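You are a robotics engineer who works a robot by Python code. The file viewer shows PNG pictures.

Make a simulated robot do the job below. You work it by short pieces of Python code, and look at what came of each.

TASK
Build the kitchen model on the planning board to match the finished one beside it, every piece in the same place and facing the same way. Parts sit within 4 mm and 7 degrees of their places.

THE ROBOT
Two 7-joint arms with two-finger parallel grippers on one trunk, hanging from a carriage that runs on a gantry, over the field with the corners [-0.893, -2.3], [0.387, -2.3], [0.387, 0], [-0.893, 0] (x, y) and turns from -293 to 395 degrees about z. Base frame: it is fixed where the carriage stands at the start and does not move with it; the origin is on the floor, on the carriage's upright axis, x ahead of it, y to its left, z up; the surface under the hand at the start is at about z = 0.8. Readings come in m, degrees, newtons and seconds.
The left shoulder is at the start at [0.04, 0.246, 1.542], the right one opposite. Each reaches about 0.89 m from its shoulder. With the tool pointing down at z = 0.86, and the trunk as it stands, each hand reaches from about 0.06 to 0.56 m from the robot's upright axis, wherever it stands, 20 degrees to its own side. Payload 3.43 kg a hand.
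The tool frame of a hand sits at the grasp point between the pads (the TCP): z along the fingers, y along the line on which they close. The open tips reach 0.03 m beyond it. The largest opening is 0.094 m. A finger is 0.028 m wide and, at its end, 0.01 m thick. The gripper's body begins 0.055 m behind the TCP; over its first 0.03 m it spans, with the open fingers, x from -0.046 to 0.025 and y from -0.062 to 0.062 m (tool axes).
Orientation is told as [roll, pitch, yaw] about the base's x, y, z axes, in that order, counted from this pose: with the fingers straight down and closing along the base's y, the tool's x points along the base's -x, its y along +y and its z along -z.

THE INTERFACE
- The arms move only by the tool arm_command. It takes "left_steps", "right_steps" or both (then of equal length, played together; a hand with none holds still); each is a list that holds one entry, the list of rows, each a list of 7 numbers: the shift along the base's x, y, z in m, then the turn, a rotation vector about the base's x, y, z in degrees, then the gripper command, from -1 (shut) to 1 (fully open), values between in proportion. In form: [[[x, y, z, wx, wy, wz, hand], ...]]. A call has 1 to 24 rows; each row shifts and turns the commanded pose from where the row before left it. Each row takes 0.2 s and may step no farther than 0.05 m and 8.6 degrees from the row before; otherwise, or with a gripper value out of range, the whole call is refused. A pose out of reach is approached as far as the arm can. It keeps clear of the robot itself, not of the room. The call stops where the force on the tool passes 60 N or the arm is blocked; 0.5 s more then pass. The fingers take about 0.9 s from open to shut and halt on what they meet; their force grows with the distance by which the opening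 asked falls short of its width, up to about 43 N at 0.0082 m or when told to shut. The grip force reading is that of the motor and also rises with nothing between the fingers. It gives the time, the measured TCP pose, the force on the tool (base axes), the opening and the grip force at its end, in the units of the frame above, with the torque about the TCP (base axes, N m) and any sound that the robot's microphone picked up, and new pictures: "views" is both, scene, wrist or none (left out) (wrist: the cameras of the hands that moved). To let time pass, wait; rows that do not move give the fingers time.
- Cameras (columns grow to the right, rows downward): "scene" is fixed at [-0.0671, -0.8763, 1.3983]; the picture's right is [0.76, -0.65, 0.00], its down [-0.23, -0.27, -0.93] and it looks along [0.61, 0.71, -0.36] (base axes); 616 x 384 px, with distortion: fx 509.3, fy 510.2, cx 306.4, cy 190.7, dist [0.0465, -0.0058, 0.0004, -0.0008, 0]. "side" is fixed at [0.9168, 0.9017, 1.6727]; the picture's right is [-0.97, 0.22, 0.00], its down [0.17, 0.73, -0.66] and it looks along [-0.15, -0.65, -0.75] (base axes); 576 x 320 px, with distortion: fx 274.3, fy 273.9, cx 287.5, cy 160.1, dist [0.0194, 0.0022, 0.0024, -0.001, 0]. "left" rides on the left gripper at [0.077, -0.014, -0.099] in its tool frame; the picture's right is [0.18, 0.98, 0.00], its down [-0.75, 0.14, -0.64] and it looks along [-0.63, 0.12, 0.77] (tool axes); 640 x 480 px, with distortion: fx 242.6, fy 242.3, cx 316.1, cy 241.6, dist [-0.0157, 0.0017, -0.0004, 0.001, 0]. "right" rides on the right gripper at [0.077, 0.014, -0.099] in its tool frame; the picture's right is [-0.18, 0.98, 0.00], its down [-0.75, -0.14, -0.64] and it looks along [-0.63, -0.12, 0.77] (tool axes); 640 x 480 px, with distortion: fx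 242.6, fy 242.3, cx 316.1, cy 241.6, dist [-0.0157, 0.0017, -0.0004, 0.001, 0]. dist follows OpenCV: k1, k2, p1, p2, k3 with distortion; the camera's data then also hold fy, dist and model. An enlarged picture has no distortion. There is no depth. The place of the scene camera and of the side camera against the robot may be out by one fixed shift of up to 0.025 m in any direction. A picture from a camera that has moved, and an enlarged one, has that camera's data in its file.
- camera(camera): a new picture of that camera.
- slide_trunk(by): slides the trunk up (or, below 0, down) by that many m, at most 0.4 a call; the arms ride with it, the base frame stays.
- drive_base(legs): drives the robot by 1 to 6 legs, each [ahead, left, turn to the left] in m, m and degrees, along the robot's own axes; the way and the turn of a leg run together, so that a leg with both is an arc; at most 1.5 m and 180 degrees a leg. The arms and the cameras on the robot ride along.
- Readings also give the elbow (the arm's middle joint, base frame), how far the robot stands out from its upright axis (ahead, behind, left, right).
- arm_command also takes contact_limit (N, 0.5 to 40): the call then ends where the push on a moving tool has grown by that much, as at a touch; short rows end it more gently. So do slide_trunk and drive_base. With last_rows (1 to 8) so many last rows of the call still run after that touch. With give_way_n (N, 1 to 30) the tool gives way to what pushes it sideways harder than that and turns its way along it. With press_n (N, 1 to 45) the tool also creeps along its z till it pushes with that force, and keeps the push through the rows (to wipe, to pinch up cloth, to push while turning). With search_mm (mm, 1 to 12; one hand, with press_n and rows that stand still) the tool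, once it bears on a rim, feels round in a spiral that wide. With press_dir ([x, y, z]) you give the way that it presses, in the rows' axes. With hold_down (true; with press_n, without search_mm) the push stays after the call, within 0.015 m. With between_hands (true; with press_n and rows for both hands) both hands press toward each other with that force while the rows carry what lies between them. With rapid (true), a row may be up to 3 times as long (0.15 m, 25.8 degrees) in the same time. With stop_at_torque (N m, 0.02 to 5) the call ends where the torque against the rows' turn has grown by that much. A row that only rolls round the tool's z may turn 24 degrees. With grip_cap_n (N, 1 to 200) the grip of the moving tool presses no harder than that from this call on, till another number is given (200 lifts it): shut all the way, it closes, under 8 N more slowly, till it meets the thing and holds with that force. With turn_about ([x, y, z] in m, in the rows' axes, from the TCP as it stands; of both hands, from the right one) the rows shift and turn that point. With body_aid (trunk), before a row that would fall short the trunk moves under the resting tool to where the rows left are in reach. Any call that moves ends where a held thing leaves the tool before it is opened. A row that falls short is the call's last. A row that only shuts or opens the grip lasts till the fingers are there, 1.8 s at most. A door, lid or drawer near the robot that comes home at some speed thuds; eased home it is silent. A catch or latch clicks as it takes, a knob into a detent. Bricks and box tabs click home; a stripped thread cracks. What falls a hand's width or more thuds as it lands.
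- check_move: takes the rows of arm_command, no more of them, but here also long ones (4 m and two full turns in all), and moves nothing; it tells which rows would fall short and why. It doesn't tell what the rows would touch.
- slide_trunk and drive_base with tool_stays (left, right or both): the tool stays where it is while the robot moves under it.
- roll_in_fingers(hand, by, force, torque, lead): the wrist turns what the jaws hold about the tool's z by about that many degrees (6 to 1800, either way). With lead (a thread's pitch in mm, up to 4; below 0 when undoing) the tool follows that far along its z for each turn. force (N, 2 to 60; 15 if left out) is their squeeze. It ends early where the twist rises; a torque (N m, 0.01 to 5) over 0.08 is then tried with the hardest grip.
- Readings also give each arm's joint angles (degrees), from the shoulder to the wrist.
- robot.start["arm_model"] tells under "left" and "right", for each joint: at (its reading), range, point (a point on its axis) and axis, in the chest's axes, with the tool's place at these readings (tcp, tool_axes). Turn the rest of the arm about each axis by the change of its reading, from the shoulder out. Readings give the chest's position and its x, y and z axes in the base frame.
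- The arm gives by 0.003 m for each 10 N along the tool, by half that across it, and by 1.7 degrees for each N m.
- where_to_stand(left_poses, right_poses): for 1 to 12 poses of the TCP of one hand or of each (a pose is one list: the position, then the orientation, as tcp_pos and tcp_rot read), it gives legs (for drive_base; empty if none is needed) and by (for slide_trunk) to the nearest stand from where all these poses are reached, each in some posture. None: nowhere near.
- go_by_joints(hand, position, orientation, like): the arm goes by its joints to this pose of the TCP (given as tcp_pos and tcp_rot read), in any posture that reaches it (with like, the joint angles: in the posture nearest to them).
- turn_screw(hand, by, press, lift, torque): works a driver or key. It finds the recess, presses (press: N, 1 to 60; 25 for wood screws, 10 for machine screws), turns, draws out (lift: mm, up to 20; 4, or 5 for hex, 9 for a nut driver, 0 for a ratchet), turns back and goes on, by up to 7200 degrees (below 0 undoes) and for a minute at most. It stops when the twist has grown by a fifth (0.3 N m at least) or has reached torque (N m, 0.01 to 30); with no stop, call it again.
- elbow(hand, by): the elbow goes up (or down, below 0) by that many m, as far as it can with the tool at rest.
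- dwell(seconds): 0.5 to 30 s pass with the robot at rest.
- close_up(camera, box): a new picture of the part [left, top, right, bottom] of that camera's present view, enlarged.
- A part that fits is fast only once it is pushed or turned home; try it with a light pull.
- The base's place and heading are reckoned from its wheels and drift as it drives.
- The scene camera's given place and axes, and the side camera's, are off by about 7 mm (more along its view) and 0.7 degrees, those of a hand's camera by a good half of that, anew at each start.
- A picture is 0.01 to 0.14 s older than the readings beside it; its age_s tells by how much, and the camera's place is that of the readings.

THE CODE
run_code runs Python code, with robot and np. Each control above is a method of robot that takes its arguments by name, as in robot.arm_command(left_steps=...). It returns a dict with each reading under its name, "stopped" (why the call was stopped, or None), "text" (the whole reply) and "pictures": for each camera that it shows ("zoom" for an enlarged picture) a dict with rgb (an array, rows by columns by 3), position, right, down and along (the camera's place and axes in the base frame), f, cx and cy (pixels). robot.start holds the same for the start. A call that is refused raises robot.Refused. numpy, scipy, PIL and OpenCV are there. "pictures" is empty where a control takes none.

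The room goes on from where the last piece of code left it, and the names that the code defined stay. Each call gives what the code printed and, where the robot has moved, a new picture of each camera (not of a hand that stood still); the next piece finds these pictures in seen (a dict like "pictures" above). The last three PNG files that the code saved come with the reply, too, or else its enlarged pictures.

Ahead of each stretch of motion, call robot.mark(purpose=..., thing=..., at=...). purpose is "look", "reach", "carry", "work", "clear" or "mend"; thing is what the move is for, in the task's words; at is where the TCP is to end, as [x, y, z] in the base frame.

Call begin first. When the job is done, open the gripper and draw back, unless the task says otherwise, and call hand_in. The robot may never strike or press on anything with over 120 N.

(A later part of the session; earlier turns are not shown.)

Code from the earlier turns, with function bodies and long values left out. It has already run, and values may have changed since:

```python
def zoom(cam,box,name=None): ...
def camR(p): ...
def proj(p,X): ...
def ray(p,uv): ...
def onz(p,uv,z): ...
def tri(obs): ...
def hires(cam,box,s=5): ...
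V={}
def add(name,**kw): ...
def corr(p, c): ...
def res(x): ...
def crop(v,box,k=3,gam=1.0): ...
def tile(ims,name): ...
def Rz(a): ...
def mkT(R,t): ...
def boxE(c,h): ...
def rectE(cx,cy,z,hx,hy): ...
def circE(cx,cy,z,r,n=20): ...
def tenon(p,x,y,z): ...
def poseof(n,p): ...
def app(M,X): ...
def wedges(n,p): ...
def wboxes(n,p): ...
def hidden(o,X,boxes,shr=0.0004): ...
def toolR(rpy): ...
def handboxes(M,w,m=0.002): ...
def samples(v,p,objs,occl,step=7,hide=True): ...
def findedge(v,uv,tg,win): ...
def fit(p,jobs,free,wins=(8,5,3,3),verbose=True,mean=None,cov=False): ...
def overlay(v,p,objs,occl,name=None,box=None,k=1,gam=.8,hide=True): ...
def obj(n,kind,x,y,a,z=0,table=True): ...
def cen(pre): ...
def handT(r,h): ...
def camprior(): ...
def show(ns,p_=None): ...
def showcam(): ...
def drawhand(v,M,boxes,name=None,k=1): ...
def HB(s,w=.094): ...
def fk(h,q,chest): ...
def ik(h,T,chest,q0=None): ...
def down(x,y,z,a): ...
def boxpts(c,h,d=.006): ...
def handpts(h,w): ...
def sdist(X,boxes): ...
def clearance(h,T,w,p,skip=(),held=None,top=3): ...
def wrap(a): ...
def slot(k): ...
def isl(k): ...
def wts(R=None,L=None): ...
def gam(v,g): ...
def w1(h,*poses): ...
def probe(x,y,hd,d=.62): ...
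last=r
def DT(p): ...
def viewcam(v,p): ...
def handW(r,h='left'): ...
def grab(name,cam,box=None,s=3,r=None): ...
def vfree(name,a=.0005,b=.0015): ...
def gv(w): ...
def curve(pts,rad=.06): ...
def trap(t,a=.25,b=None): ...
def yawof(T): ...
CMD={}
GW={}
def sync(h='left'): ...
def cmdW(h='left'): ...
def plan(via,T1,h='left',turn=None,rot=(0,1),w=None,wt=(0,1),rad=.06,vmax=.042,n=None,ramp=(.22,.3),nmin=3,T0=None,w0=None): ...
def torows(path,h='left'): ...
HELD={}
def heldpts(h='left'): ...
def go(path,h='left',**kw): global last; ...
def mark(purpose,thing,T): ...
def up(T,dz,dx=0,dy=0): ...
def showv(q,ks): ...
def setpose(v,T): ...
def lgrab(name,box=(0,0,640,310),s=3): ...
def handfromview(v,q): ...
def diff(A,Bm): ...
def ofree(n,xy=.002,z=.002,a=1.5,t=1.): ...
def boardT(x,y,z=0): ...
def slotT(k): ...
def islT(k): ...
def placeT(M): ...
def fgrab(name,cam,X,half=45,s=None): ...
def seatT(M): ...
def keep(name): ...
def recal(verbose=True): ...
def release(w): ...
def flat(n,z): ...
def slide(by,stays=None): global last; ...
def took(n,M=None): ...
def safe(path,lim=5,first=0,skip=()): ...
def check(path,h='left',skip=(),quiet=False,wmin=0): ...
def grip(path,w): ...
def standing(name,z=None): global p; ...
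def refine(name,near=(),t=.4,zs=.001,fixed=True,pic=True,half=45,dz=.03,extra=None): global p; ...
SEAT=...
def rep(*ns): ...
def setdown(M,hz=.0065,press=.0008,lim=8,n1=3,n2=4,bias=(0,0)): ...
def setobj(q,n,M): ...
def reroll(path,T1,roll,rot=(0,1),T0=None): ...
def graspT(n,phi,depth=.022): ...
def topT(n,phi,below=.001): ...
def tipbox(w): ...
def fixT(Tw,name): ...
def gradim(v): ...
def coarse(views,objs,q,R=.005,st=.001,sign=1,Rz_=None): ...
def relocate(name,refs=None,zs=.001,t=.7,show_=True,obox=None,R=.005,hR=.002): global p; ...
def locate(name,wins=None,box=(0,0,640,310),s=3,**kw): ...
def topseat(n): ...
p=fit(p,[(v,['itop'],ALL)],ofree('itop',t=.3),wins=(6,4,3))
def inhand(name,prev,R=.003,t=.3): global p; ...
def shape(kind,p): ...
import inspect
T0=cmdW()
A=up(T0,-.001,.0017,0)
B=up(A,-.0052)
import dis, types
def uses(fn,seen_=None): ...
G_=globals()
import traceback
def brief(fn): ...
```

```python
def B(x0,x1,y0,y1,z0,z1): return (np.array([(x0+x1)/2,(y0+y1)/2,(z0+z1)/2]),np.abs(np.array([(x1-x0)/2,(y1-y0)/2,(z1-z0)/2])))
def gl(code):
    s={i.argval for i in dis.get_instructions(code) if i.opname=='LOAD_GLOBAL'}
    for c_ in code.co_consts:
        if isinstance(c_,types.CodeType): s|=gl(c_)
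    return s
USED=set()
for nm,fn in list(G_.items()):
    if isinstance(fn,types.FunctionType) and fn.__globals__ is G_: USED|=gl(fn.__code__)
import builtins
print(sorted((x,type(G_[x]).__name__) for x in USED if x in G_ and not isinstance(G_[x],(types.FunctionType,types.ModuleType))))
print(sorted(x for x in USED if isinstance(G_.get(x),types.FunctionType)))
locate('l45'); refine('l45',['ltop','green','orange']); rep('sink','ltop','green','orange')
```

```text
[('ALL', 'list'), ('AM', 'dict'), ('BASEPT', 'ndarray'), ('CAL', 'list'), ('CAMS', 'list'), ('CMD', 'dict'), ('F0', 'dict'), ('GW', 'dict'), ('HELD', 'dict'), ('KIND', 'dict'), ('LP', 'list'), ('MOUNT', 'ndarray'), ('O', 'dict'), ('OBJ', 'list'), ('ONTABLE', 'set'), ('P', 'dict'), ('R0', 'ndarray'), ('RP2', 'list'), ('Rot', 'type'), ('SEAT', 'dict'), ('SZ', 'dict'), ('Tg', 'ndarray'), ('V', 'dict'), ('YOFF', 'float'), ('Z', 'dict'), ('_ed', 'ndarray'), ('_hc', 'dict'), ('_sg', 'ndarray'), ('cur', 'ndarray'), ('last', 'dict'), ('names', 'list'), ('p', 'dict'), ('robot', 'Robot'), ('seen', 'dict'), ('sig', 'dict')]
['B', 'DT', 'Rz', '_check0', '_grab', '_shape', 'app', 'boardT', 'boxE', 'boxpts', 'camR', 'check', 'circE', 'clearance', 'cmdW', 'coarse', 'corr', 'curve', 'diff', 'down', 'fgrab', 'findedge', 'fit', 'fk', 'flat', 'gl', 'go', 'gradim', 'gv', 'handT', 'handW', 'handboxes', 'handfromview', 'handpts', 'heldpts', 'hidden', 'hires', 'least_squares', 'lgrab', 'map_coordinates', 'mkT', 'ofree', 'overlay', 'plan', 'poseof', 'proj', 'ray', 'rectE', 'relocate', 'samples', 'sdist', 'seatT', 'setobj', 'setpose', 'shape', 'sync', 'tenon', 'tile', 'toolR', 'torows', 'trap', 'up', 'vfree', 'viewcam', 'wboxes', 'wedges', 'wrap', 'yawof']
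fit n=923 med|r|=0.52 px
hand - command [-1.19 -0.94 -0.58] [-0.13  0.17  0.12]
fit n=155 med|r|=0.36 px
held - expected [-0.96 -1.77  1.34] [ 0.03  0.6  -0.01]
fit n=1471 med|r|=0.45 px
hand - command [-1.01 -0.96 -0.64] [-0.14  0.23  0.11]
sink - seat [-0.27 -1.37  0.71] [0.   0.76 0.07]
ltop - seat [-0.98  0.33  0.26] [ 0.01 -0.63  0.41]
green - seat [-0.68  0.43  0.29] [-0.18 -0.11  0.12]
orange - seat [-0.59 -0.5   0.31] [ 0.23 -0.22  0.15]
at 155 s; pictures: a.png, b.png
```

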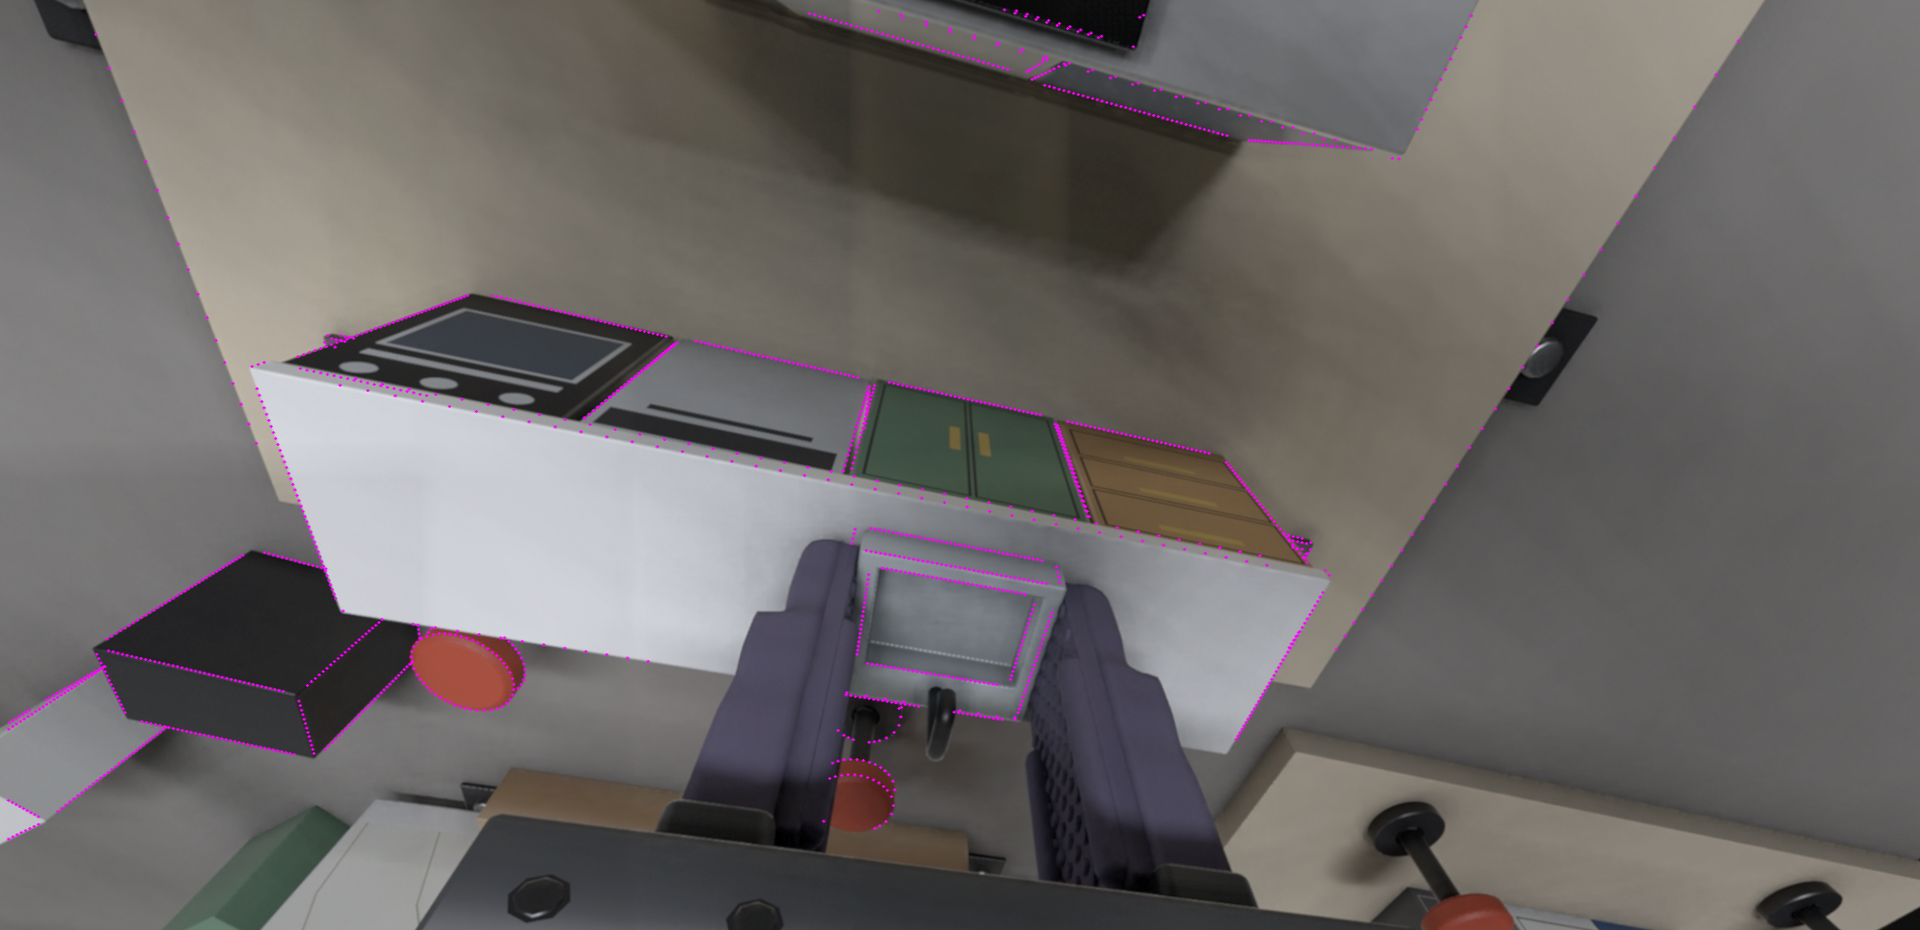

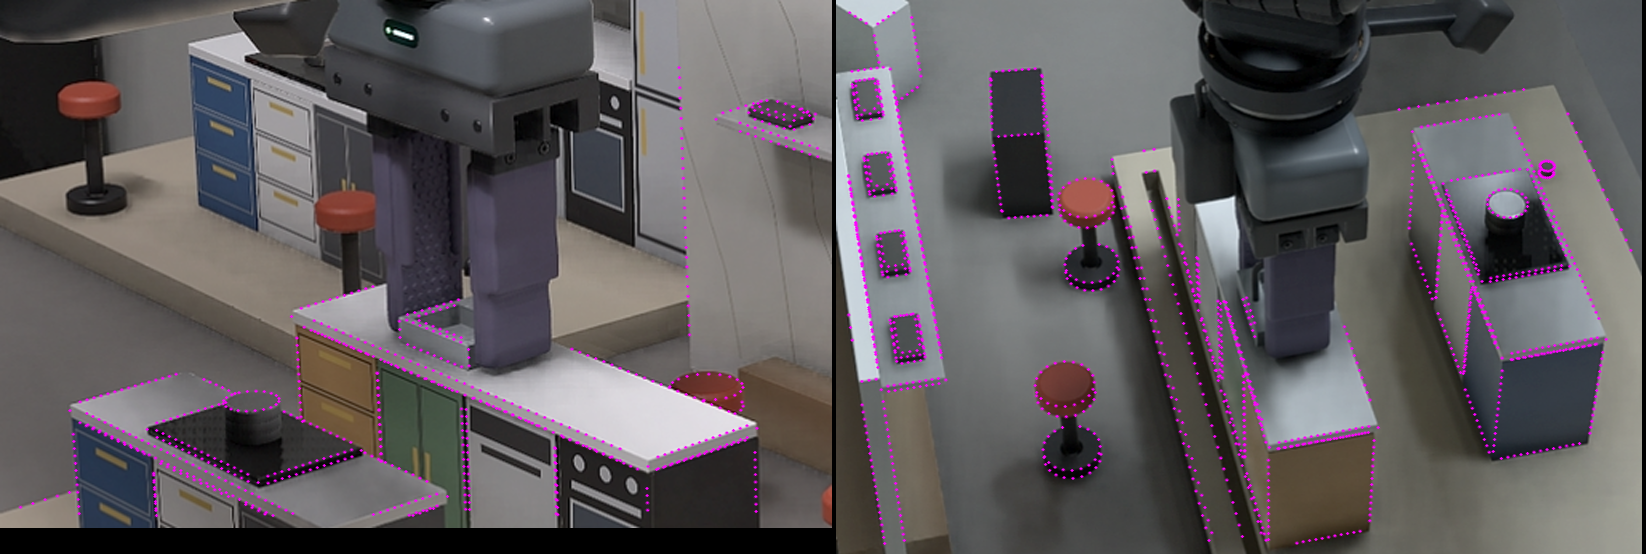

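```python
for k in ['green','orange','dish','oven']: p[k+'.rx']=0.; p[k+'.ry']=0.
p['ltop.ry']=-.2
setobj(p,'sink',SEAT['sink']())
HELD['left']=('sink',np.linalg.inv(V['l45']['H'])@poseof('sink',p))
SEAT['stA']=lambda: boardT(p['pgx'],p['pgy'],0); SEAT['stB']=lambda: boardT(p['pgx'],-p['pgy'],0)
print(brief(release))
rel=release(.050)
Tg=down(p['stA.x']-.003,p['stA.y'],p['zt']+p['sth']-.011+.03,0)
T0=rel[-1][0]; print(T0[:3,3],len(rel))
path=rel+plan([[T0[0,3],T0[1,3],.972],[Tg[0,3]-.004,Tg[1,3],.972]],Tg,T0=T0,w0=.05,w=.042,wt=(.3,.8),rad=.05)
print(safe(path,first=len(rel)+1))
for T_,w in path: print(np.round(T_[:3,3],3),round(yawof(T_),1),round(w,3))
```

```text
HELD pop + NULL|self 'left' CALL1 0 BINARY_SUBSCR n poseof + NULL n p CALL2 M cmdW + NULL CALL0 w BUILD_TUPLE2 BUILD_LIST1 RETURN_VALUE
[0.7717 0.2264 0.9252] 1
8 rows: ltop 3; sink 4; sink 21; sink 25; wall 44; stA 28; stA 7; stA 7;
every row is in reach
True
[0.772 0.226 0.925] 0.7 0.05
[0.772 0.226 0.938] 0.7 0.05
[0.791 0.224 0.967] 0.5 0.05
[0.83  0.219 0.971] 0.4 0.048
[0.861 0.215 0.949] 0.3 0.046
[0.868 0.214 0.91 ] 0.2 0.043
[0.869 0.214 0.882] 0.1 0.042
[0.869 0.214 0.872] 0.0 0.042
at 155 s; pictures: scene, side
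```

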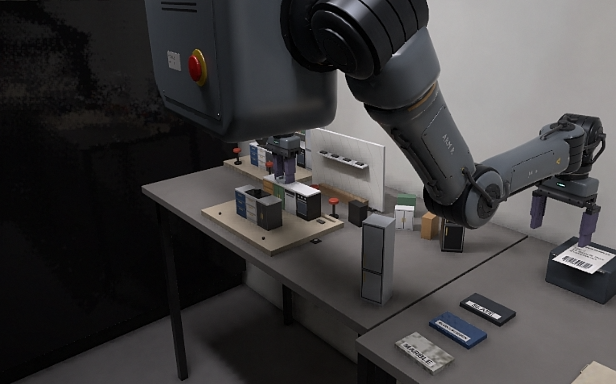

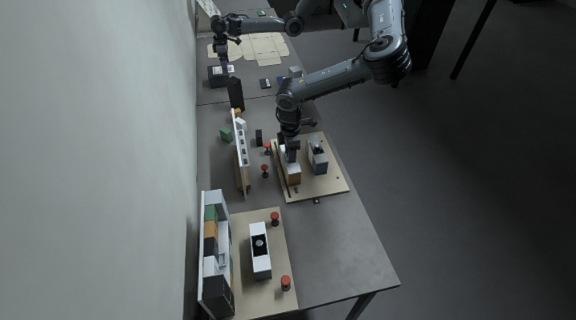

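```python
o=check(path,quiet=True,skip=('stA',)); print([(b_,round(a_)) for a_,b_ in o])
if min(a_ for a_,b_ in o[3:])>=6:
    mark('clear','sink',rel[-1][0]); go(rel)
    mark('reach','stool',Tg); go(grip(path[1:],0.)); took('stA'); locate('l46'); standing('l46')
```

```text
[('ltop', 3), ('sink', 4), ('sink', 21), ('sink', 25), ('wall', 44), ('wall', 32), ('wall', 12), ('wall', 11)]
t 155.9 tcp [0.7699, 0.2255, 0.9242] [0.2, 0.0, 0.9] err mm [-1.4 -0.  -0.4] [ 0.1  0.3 -0.1] F [-0.1, -0.7, 0.5] w 0.0503 0.0 q [72.8, 80.3, -104.2, 105.0, -60.4, -10.6, 120.0] chest z 1.3676 []
t 158.5 tcp [0.8719, 0.2132, 0.872] [0.2, 0.5, 0.0] err mm [ 2.9 -0.2  0.5] [ 0.2   0.5  -0.27] F [-0.1, 0.0, 0.0] w 0.0264 42.9 q [67.9, 60.7, -101.3, 77.5, -58.2, -4.0, 113.7] chest z 1.3717 []
fit n=751 med|r|=0.78 px
hand - command [ 2.5  -2.08 -1.38] [-0.12  0.4  -0.03]
fit n=102 med|r|=0.45 px
held - expected [-1.81  0.52  0.01] [ 0.21 -0.27 -0.02]
fit n=104 med|r|=0.45 px
[[-1.     -0.0004  0.007  -0.0007]
 [-0.0004  1.     -0.0021  0.0009]
 [-0.007  -0.0021 -1.      0.0714]]
at 159 s; pictures: scene, left, side, a.png
```

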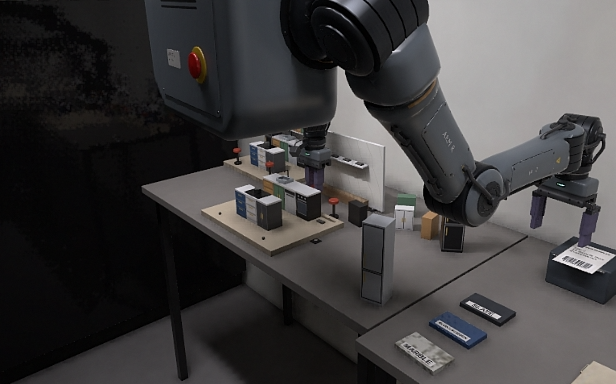

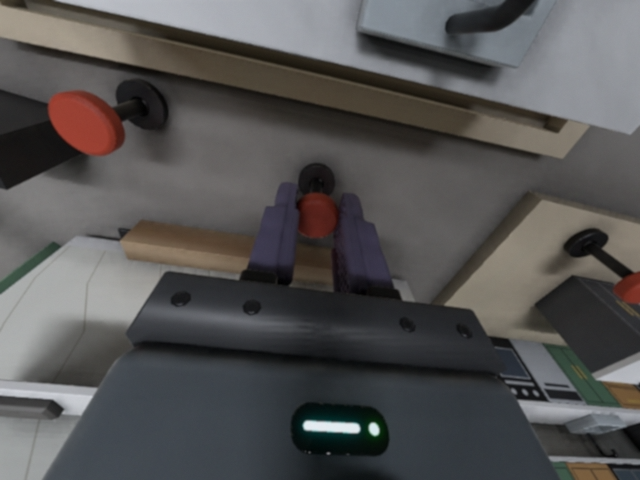

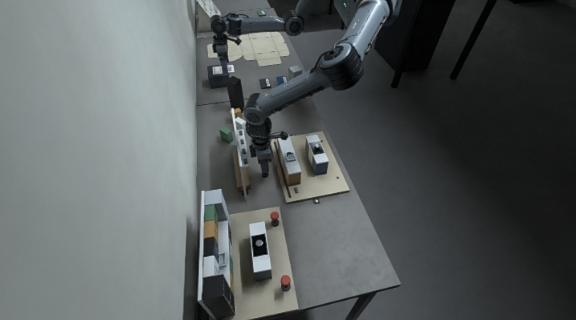

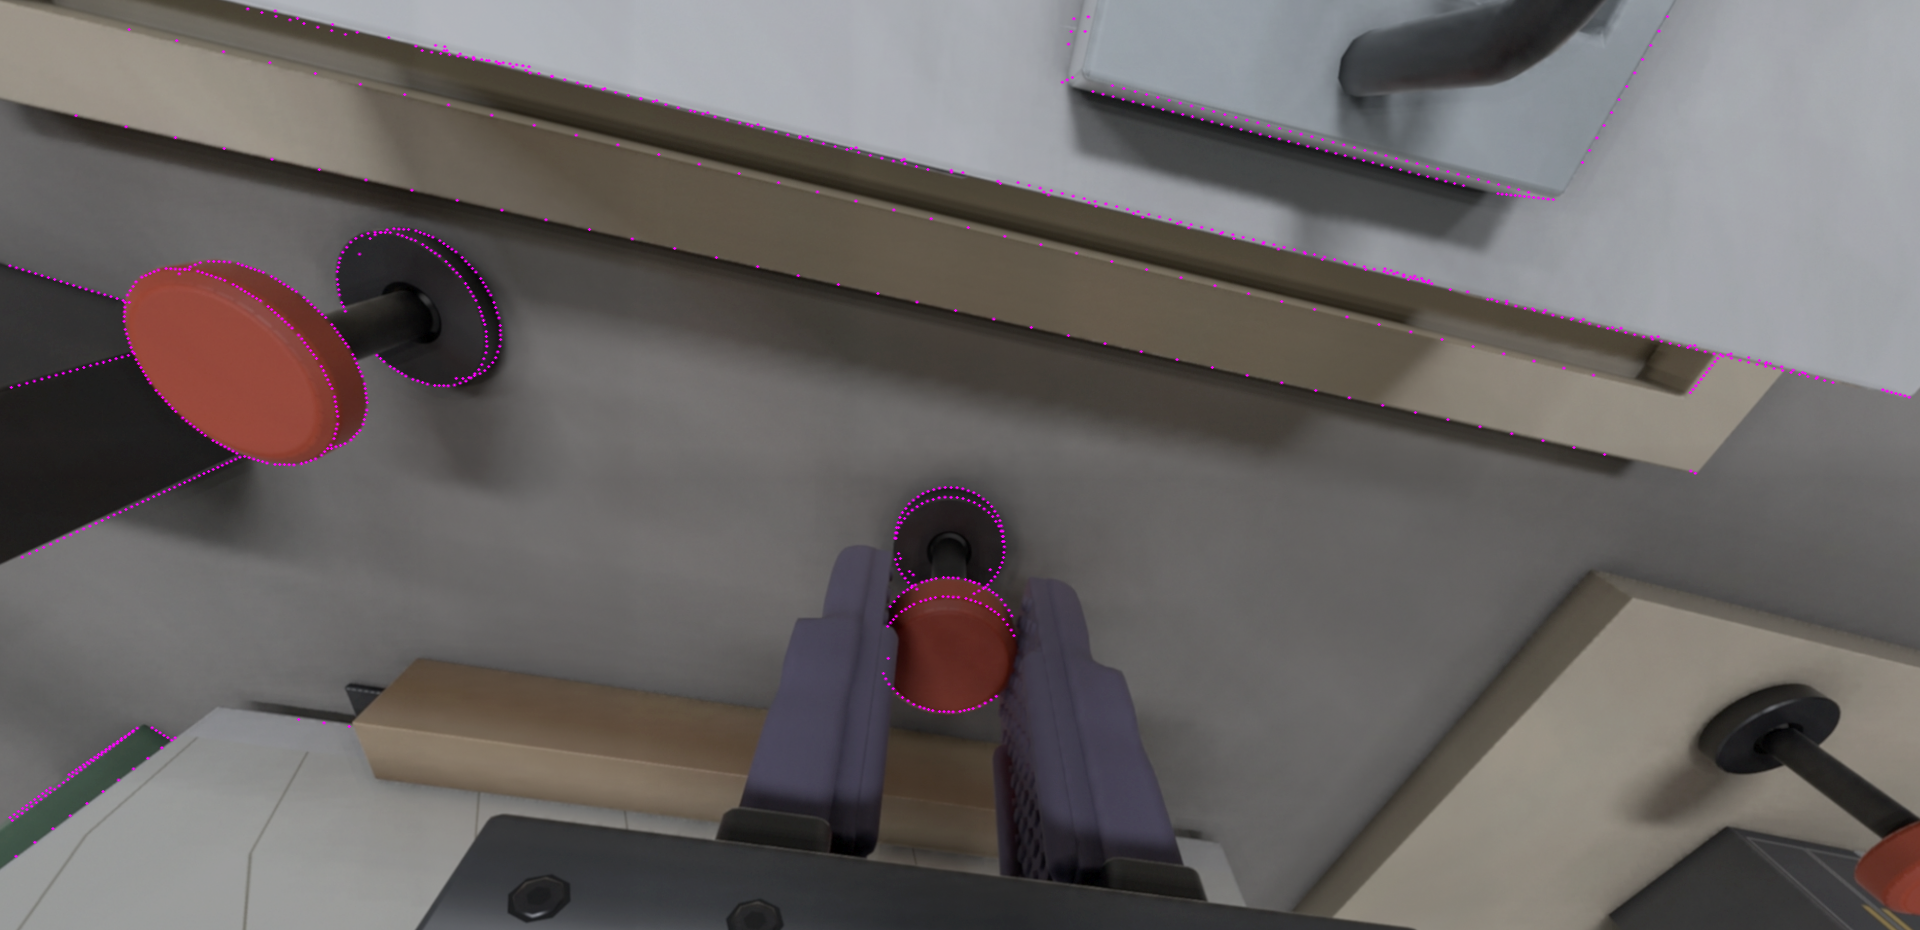

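```python
Ts=placeT(SEAT['stA']()); Th=up(Ts,.011); print(Th[:3,3],yawof(Th))
T0=cmdW()
path=plan([[T0[0,3]-.006,T0[1,3]+.005,.992],[Th[0,3]-.004,Th[1,3]+.003,.992]],Th,rot=(.15,.8),rad=.05)
if safe(path,first=1):
    mark('carry','stool',Ts); go(path); locate('l47'); refine('l47',[],t=.5); rep('stA')
```

```text
[0.5973 0.3049 0.8973] -0.20701870608042947
15 rows: table 4; wall 14; wall 34; wall 42; sink 32; sink 4; sink 9; sink 25; itop 29; itop 29; itop 25; itop 30; itop 24; board 11; board 6;
every row is in reach
at 159 s; pictures: scene, side
```

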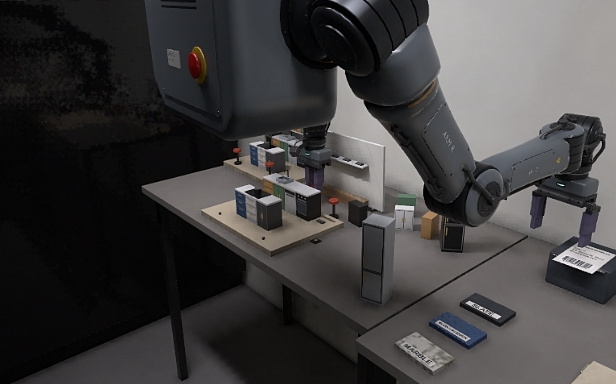

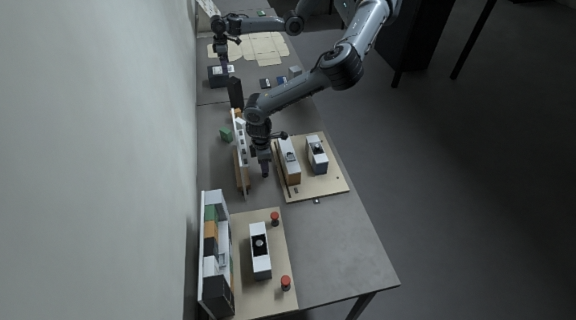

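```python
path=plan([[T0[0,3]-.008,T0[1,3]+.02,.97],[.80,.295,.995],[Th[0,3]-.003,Th[1,3]+.005,.992]],Th,rot=(.15,.8),rad=.05)
if safe(path,first=1):
    o=check(path,quiet=True)
    if min(a_ for a_,b_ in o[2:-2])>=15:
        mark('carry','stool',Ts); go(path); locate('l47'); refine('l47',[],t=.5); rep('stA')
```

```text
15 rows: table 4; wall 14; wall 34; ltop 45; ltop 29; ltop 24; ltop 30; ltop 31; itop 34; itop 34; itop 29; itop 30; itop 23; board 11; board 6;
every row is in reach
t 162.0 tcp [0.595, 0.305, 0.8964] [-0.1, 0.7, 0.1] err mm [-1.5  1.8 -0.3] [0.02 0.3  0.04] F [-0.2, 0.2, 1.0] w 0.0264 43.4 q [70.2, 105.8, -119.0, 116.3, -44.1, -13.9, 99.9] chest z 1.3616 []
fit n=605 med|r|=0.68 px
hand - command [-1.94 -0.52 -0.93] [0.03 0.39 0.22]
fit n=104 med|r|=0.35 px
held - expected [ 0.56  0.22 -1.46] [ 0.28  0.07 -0.04]
fit n=710 med|r|=0.51 px
hand - command [-1.89 -0.64 -0.88] [0.06 0.44 0.24]
stA - seat [-2.15 -0.4   9.31] [0.41 0.44 0.14]
at 162 s; pictures: scene, left, side, a.png, b.png
```

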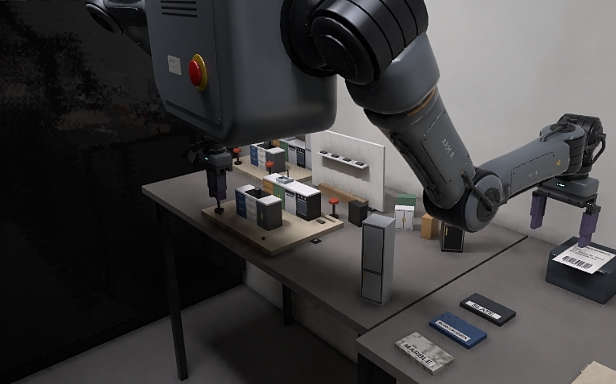

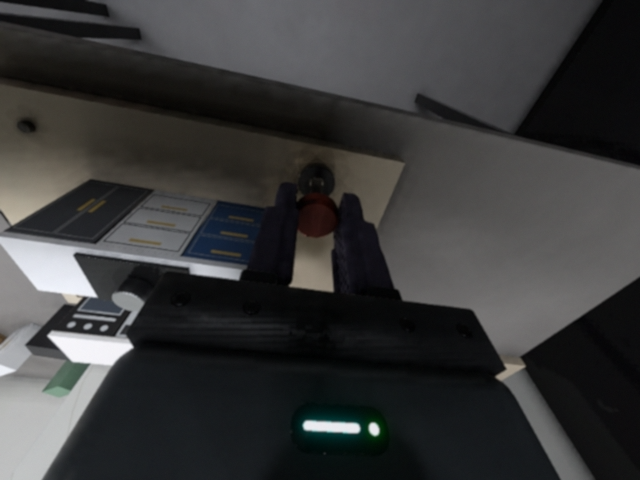

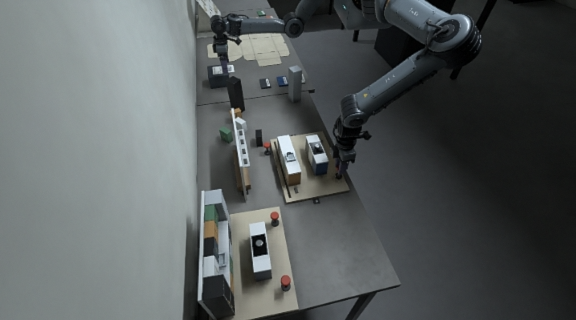

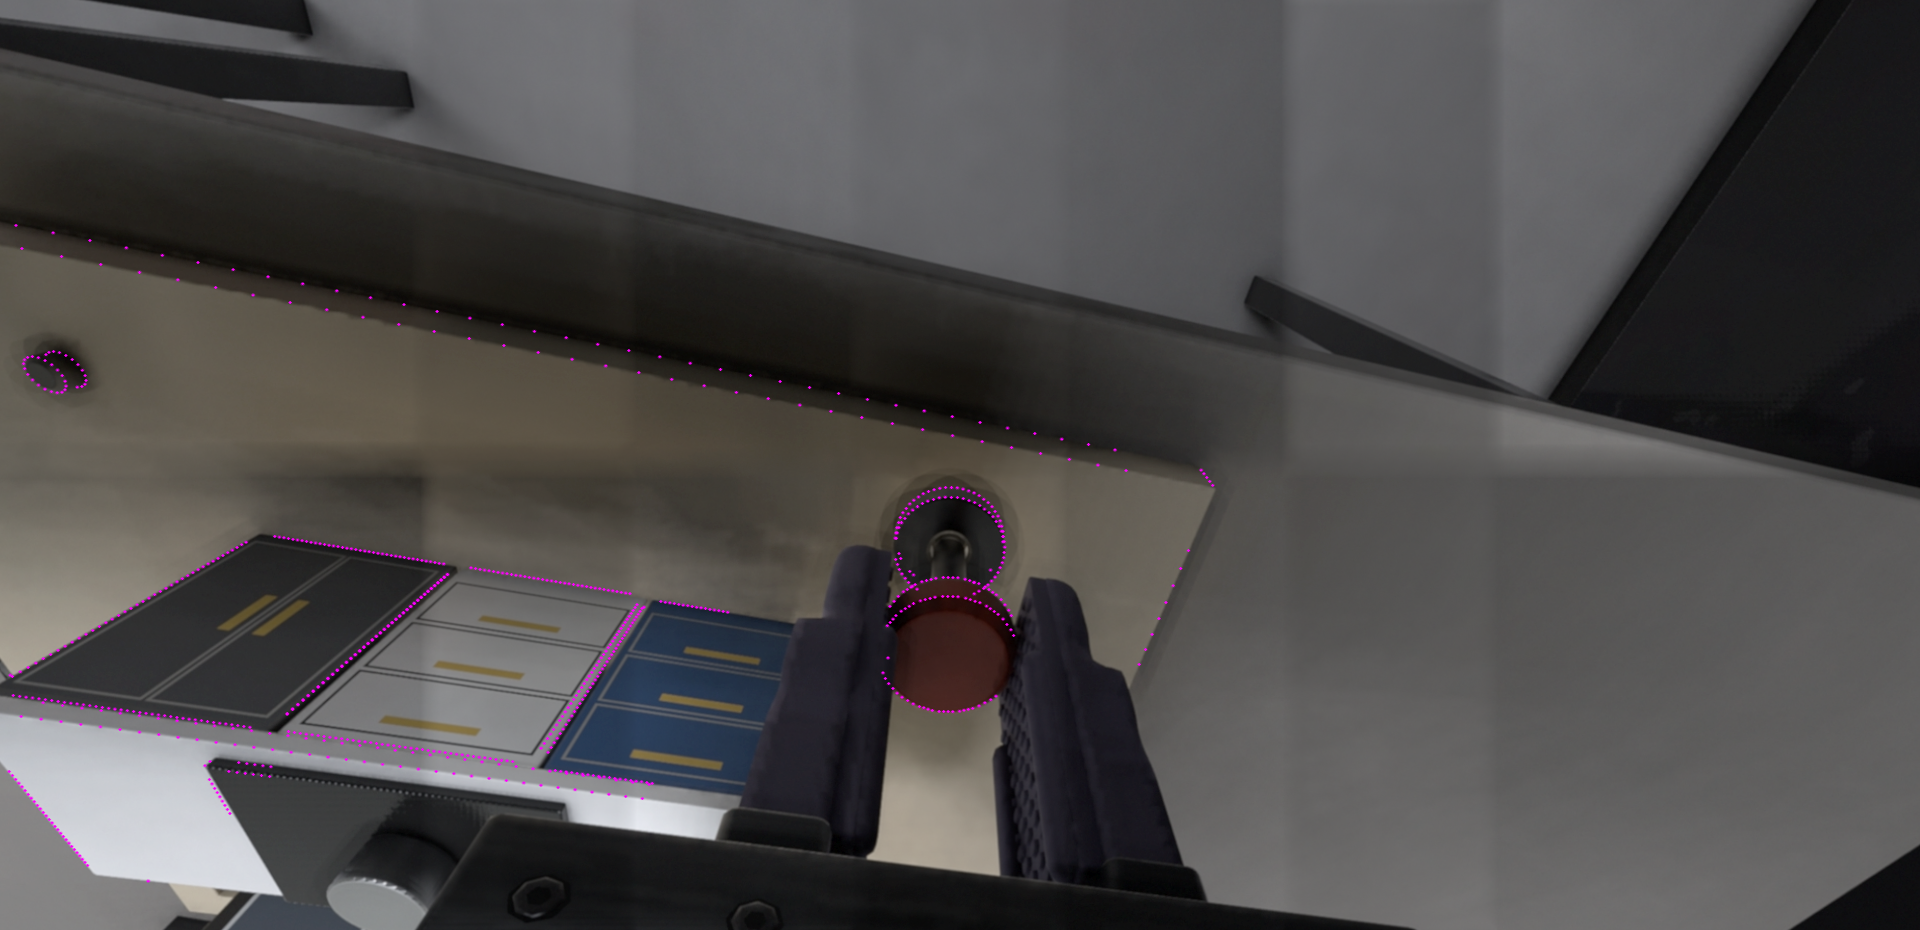

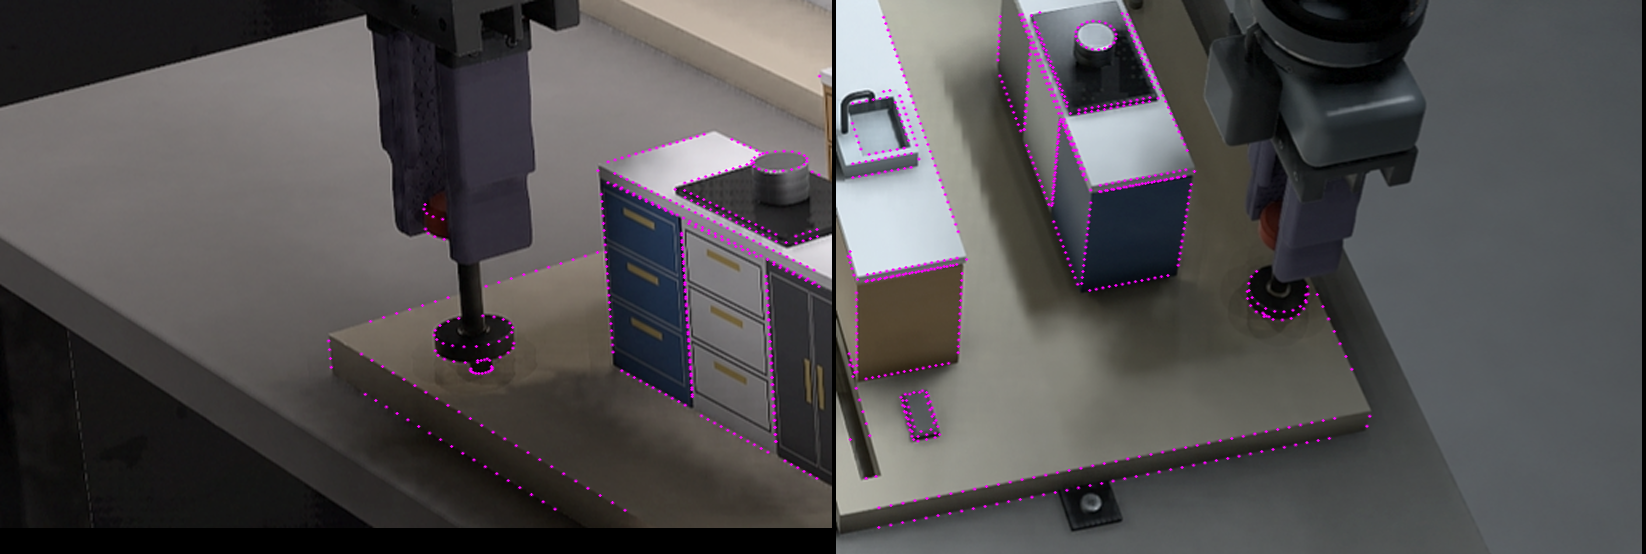

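```python
def approach(M,hz,name,n=2,share=.4,near=(),bias=(0,0),**kw):
    e=np.array(diff(handT(last,'left'),CMD['left'])[0])/1000
    Ta=up(seatT(M),hz,share*e[0]+bias[0],share*e[1]+bias[1])
    go(plan([],Ta,n=n,ramp=(.1,.3))); locate(name); refine(name,list(near),**kw); print('to seat',*diff(poseof(HELD['left'][0],p),M))
approach(SEAT['stA'](),.0062,'l48',t=.5)
```

```text
t 162.6 tcp [0.5964, 0.3057, 0.8927] [-0.5, 0.5, 0.0] err mm [-1.1  0.9 -0.9] [0.03 0.54 0.08] F [0.2, 0.2, 0.4] w 0.0264 43.5 q [70.1, 105.6, -119.4, 115.6, -43.0, -13.4, 99.3] chest z 1.3616 []
fit n=537 med|r|=0.70 px
hand - command [-2.06 -1.25 -1.26] [-0.11  0.27  0.17]
fit n=104 med|r|=0.38 px
held - expected [-0.02  0.01 -0.05] [ 0.02  0.07 -0.04]
fit n=658 med|r|=0.62 px
hand - command [-2.08 -1.23 -1.19] [-0.08  0.3   0.17]
to seat [-0.86 -0.02  6.33] [-0.07 -0.12 -0.12]
at 163 s; pictures: scene, left, side, a.png, b.png
```

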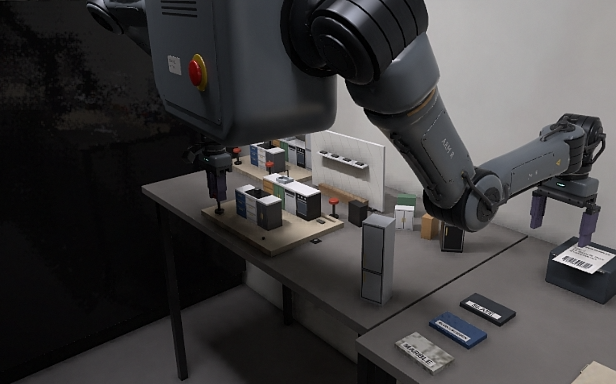

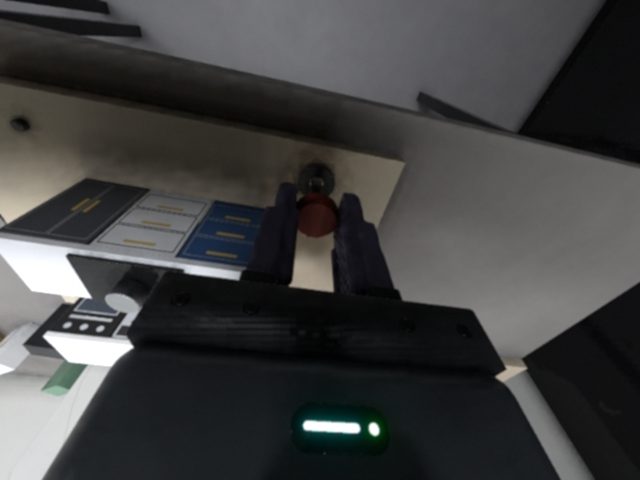

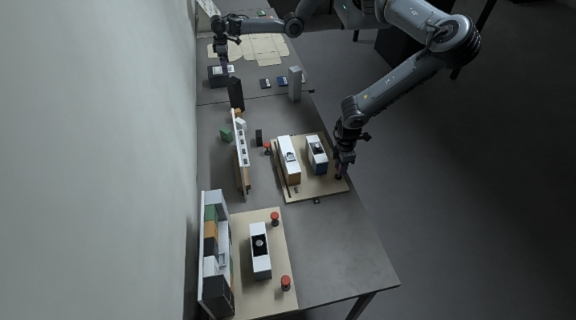

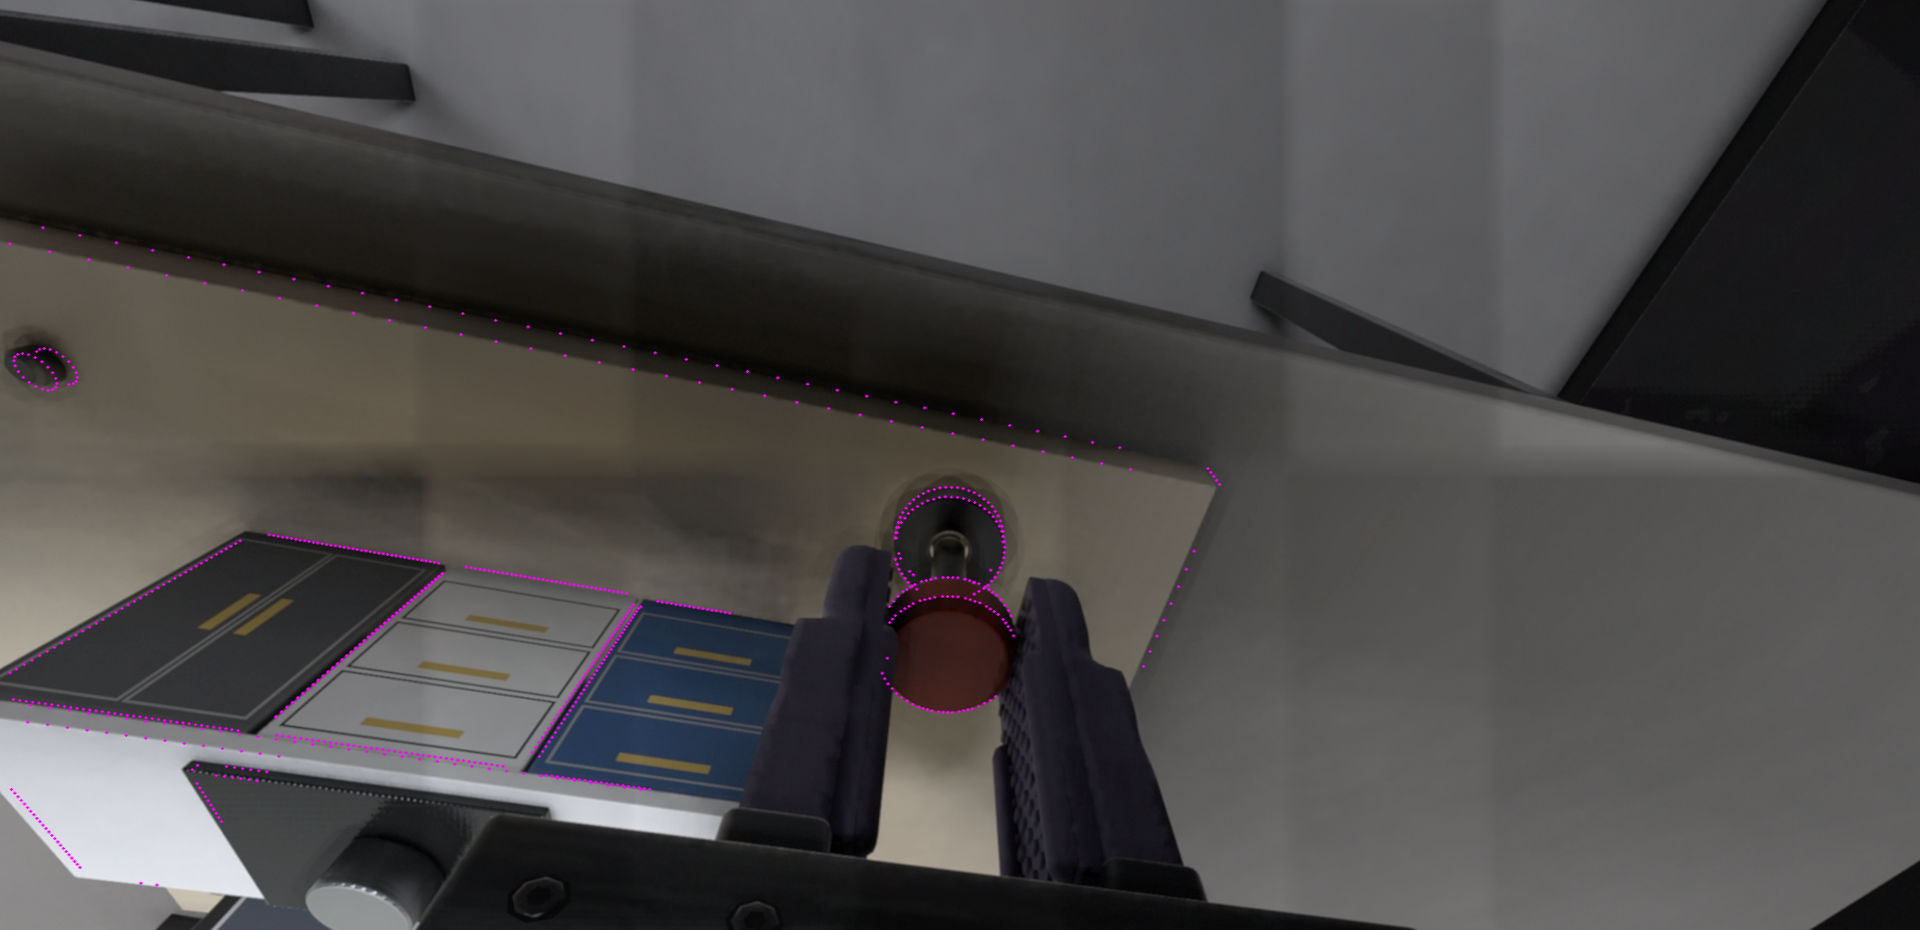

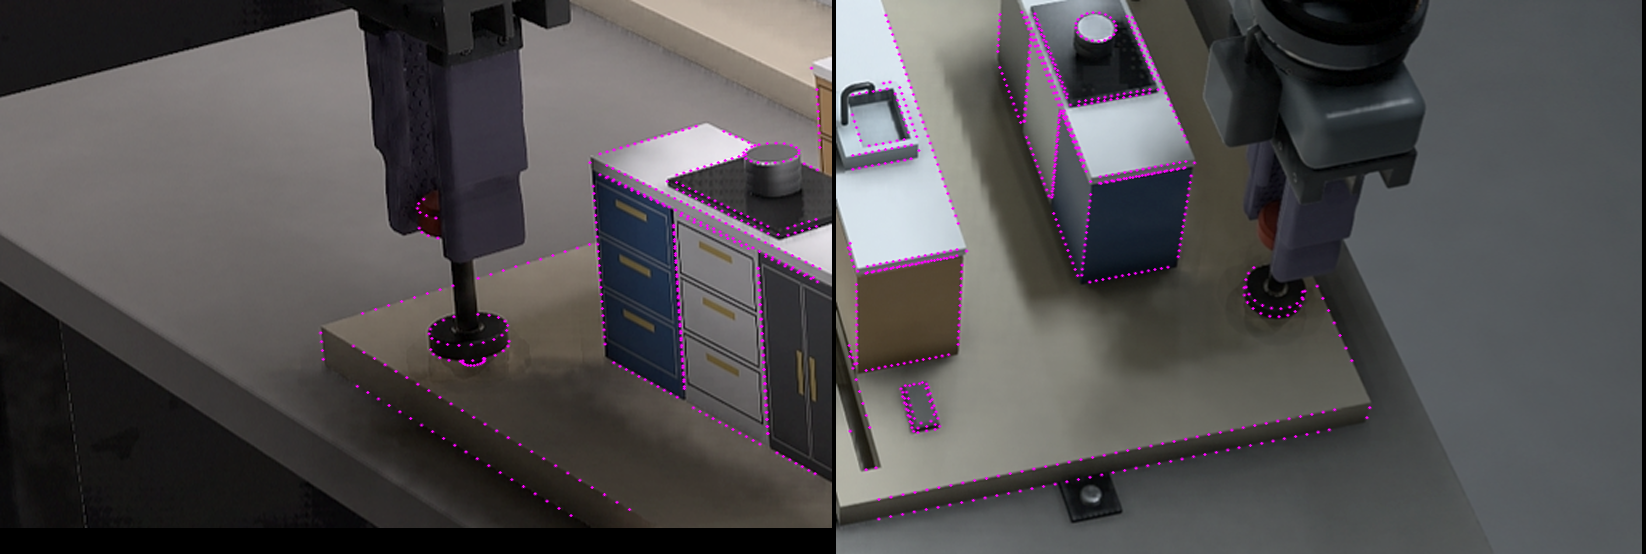

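```python
def seat(M,press=.001,lim=6,n=4,share=.8):
    d_=-np.array(diff(poseof(HELD['left'][0],p),M)[0])/1000; T0=cmdW()
    T1=up(T0,-.0006,share*d_[0],share*d_[1]); T2=up(T1,d_[2]+.0006-press)
    go([(T1,GW['left'])]+plan([],T2,n=n,T0=T1,ramp=(.1,.5)),contact_limit=lim)
seat(SEAT['stA']()); locate('l49'); refine('l49',[],t=.5); rep('stA')
```

```text
t: 164.2
left_tcp_pos: [0.5971, 0.3042, 0.8884]
left_tcp_rot: [-0.5, 0.5, 0.1]
left_ft_force: [0.3, 0.3, 1.1]
left_ft_torque: [0.01, 0.01, 0.0]
left_grip_width: 0.0264
left_grip_force: 43.3
left_joint angles: [69.7, 104.6, -120.1, 114.9, -41.8, -13.4, 99.5]
left_elbow: [0.4204, 0.3765, 1.3654]
right_tcp_pos: [0.9593, -0.4676, 0.9419]
right_tcp_rot: [0.1, 0.0, -6.8]
right_ft_force: [0.0, 0.2, 0.4]
right_ft_torque: [0.01, -0.01, 0.0]
right_grip_width: 0.0942
right_grip_force: 0.1
right_joint angles: [34.1, -3.3, -2.5, 66.0, -7.6, -100.3, 11.4]
right_elbow: [0.5999, -0.4537, 1.0996]
left joints allow a turn about the tool's z of: [270.0, -70.0]
trunk travel left (down, up): [-0.514, 0.267]
robot x, y, heading: [0.3747, -0.2034, -6.8]
stands out: [0.66, 0.094, 0.646, 0.307]
chest position: [0.3708, -0.2037, 1.3616]
chest axes: [[0.9929, -0.1187, 0.0], [0.1187, 0.9929, 0.0], [0.0, 0.0, 1.0]]
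stops so far: 1
stopped in row 5 (left hand): the force on the tool changed by as much as was asked; the commanded pose now lies on the row's line, as far along as the tool got
t 164.2 tcp [0.5971, 0.3042, 0.8884] [-0.5, 0.5, 0.1] err mm [0. 0. 0.] [0. 0. 0.] F [0.3, 0.3, 1.1] w 0.0264 43.3 q [69.7, 104.6, -120.1, 114.9, -41.8, -13.4, 99.5] chest z 1.3616 []
fit n=513 med|r|=0.64 px
hand - command [-0.29 -0.34 -1.82] [ 0.02 -0.05  0.16]
fit n=100 med|r|=0.53 px
held - expected [-0.   -0.   -0.21] [ 0.    0.13 -0.01]
fit n=598 med|r|=0.56 px
hand - command [-0.29 -0.47 -1.5 ] [ 0.11 -0.    0.18]
stA - seat [0.4  0.4  0.39] [0.11 0.19 0.05]
at 164 s; pictures: scene, left, side, a.png, b.png
```

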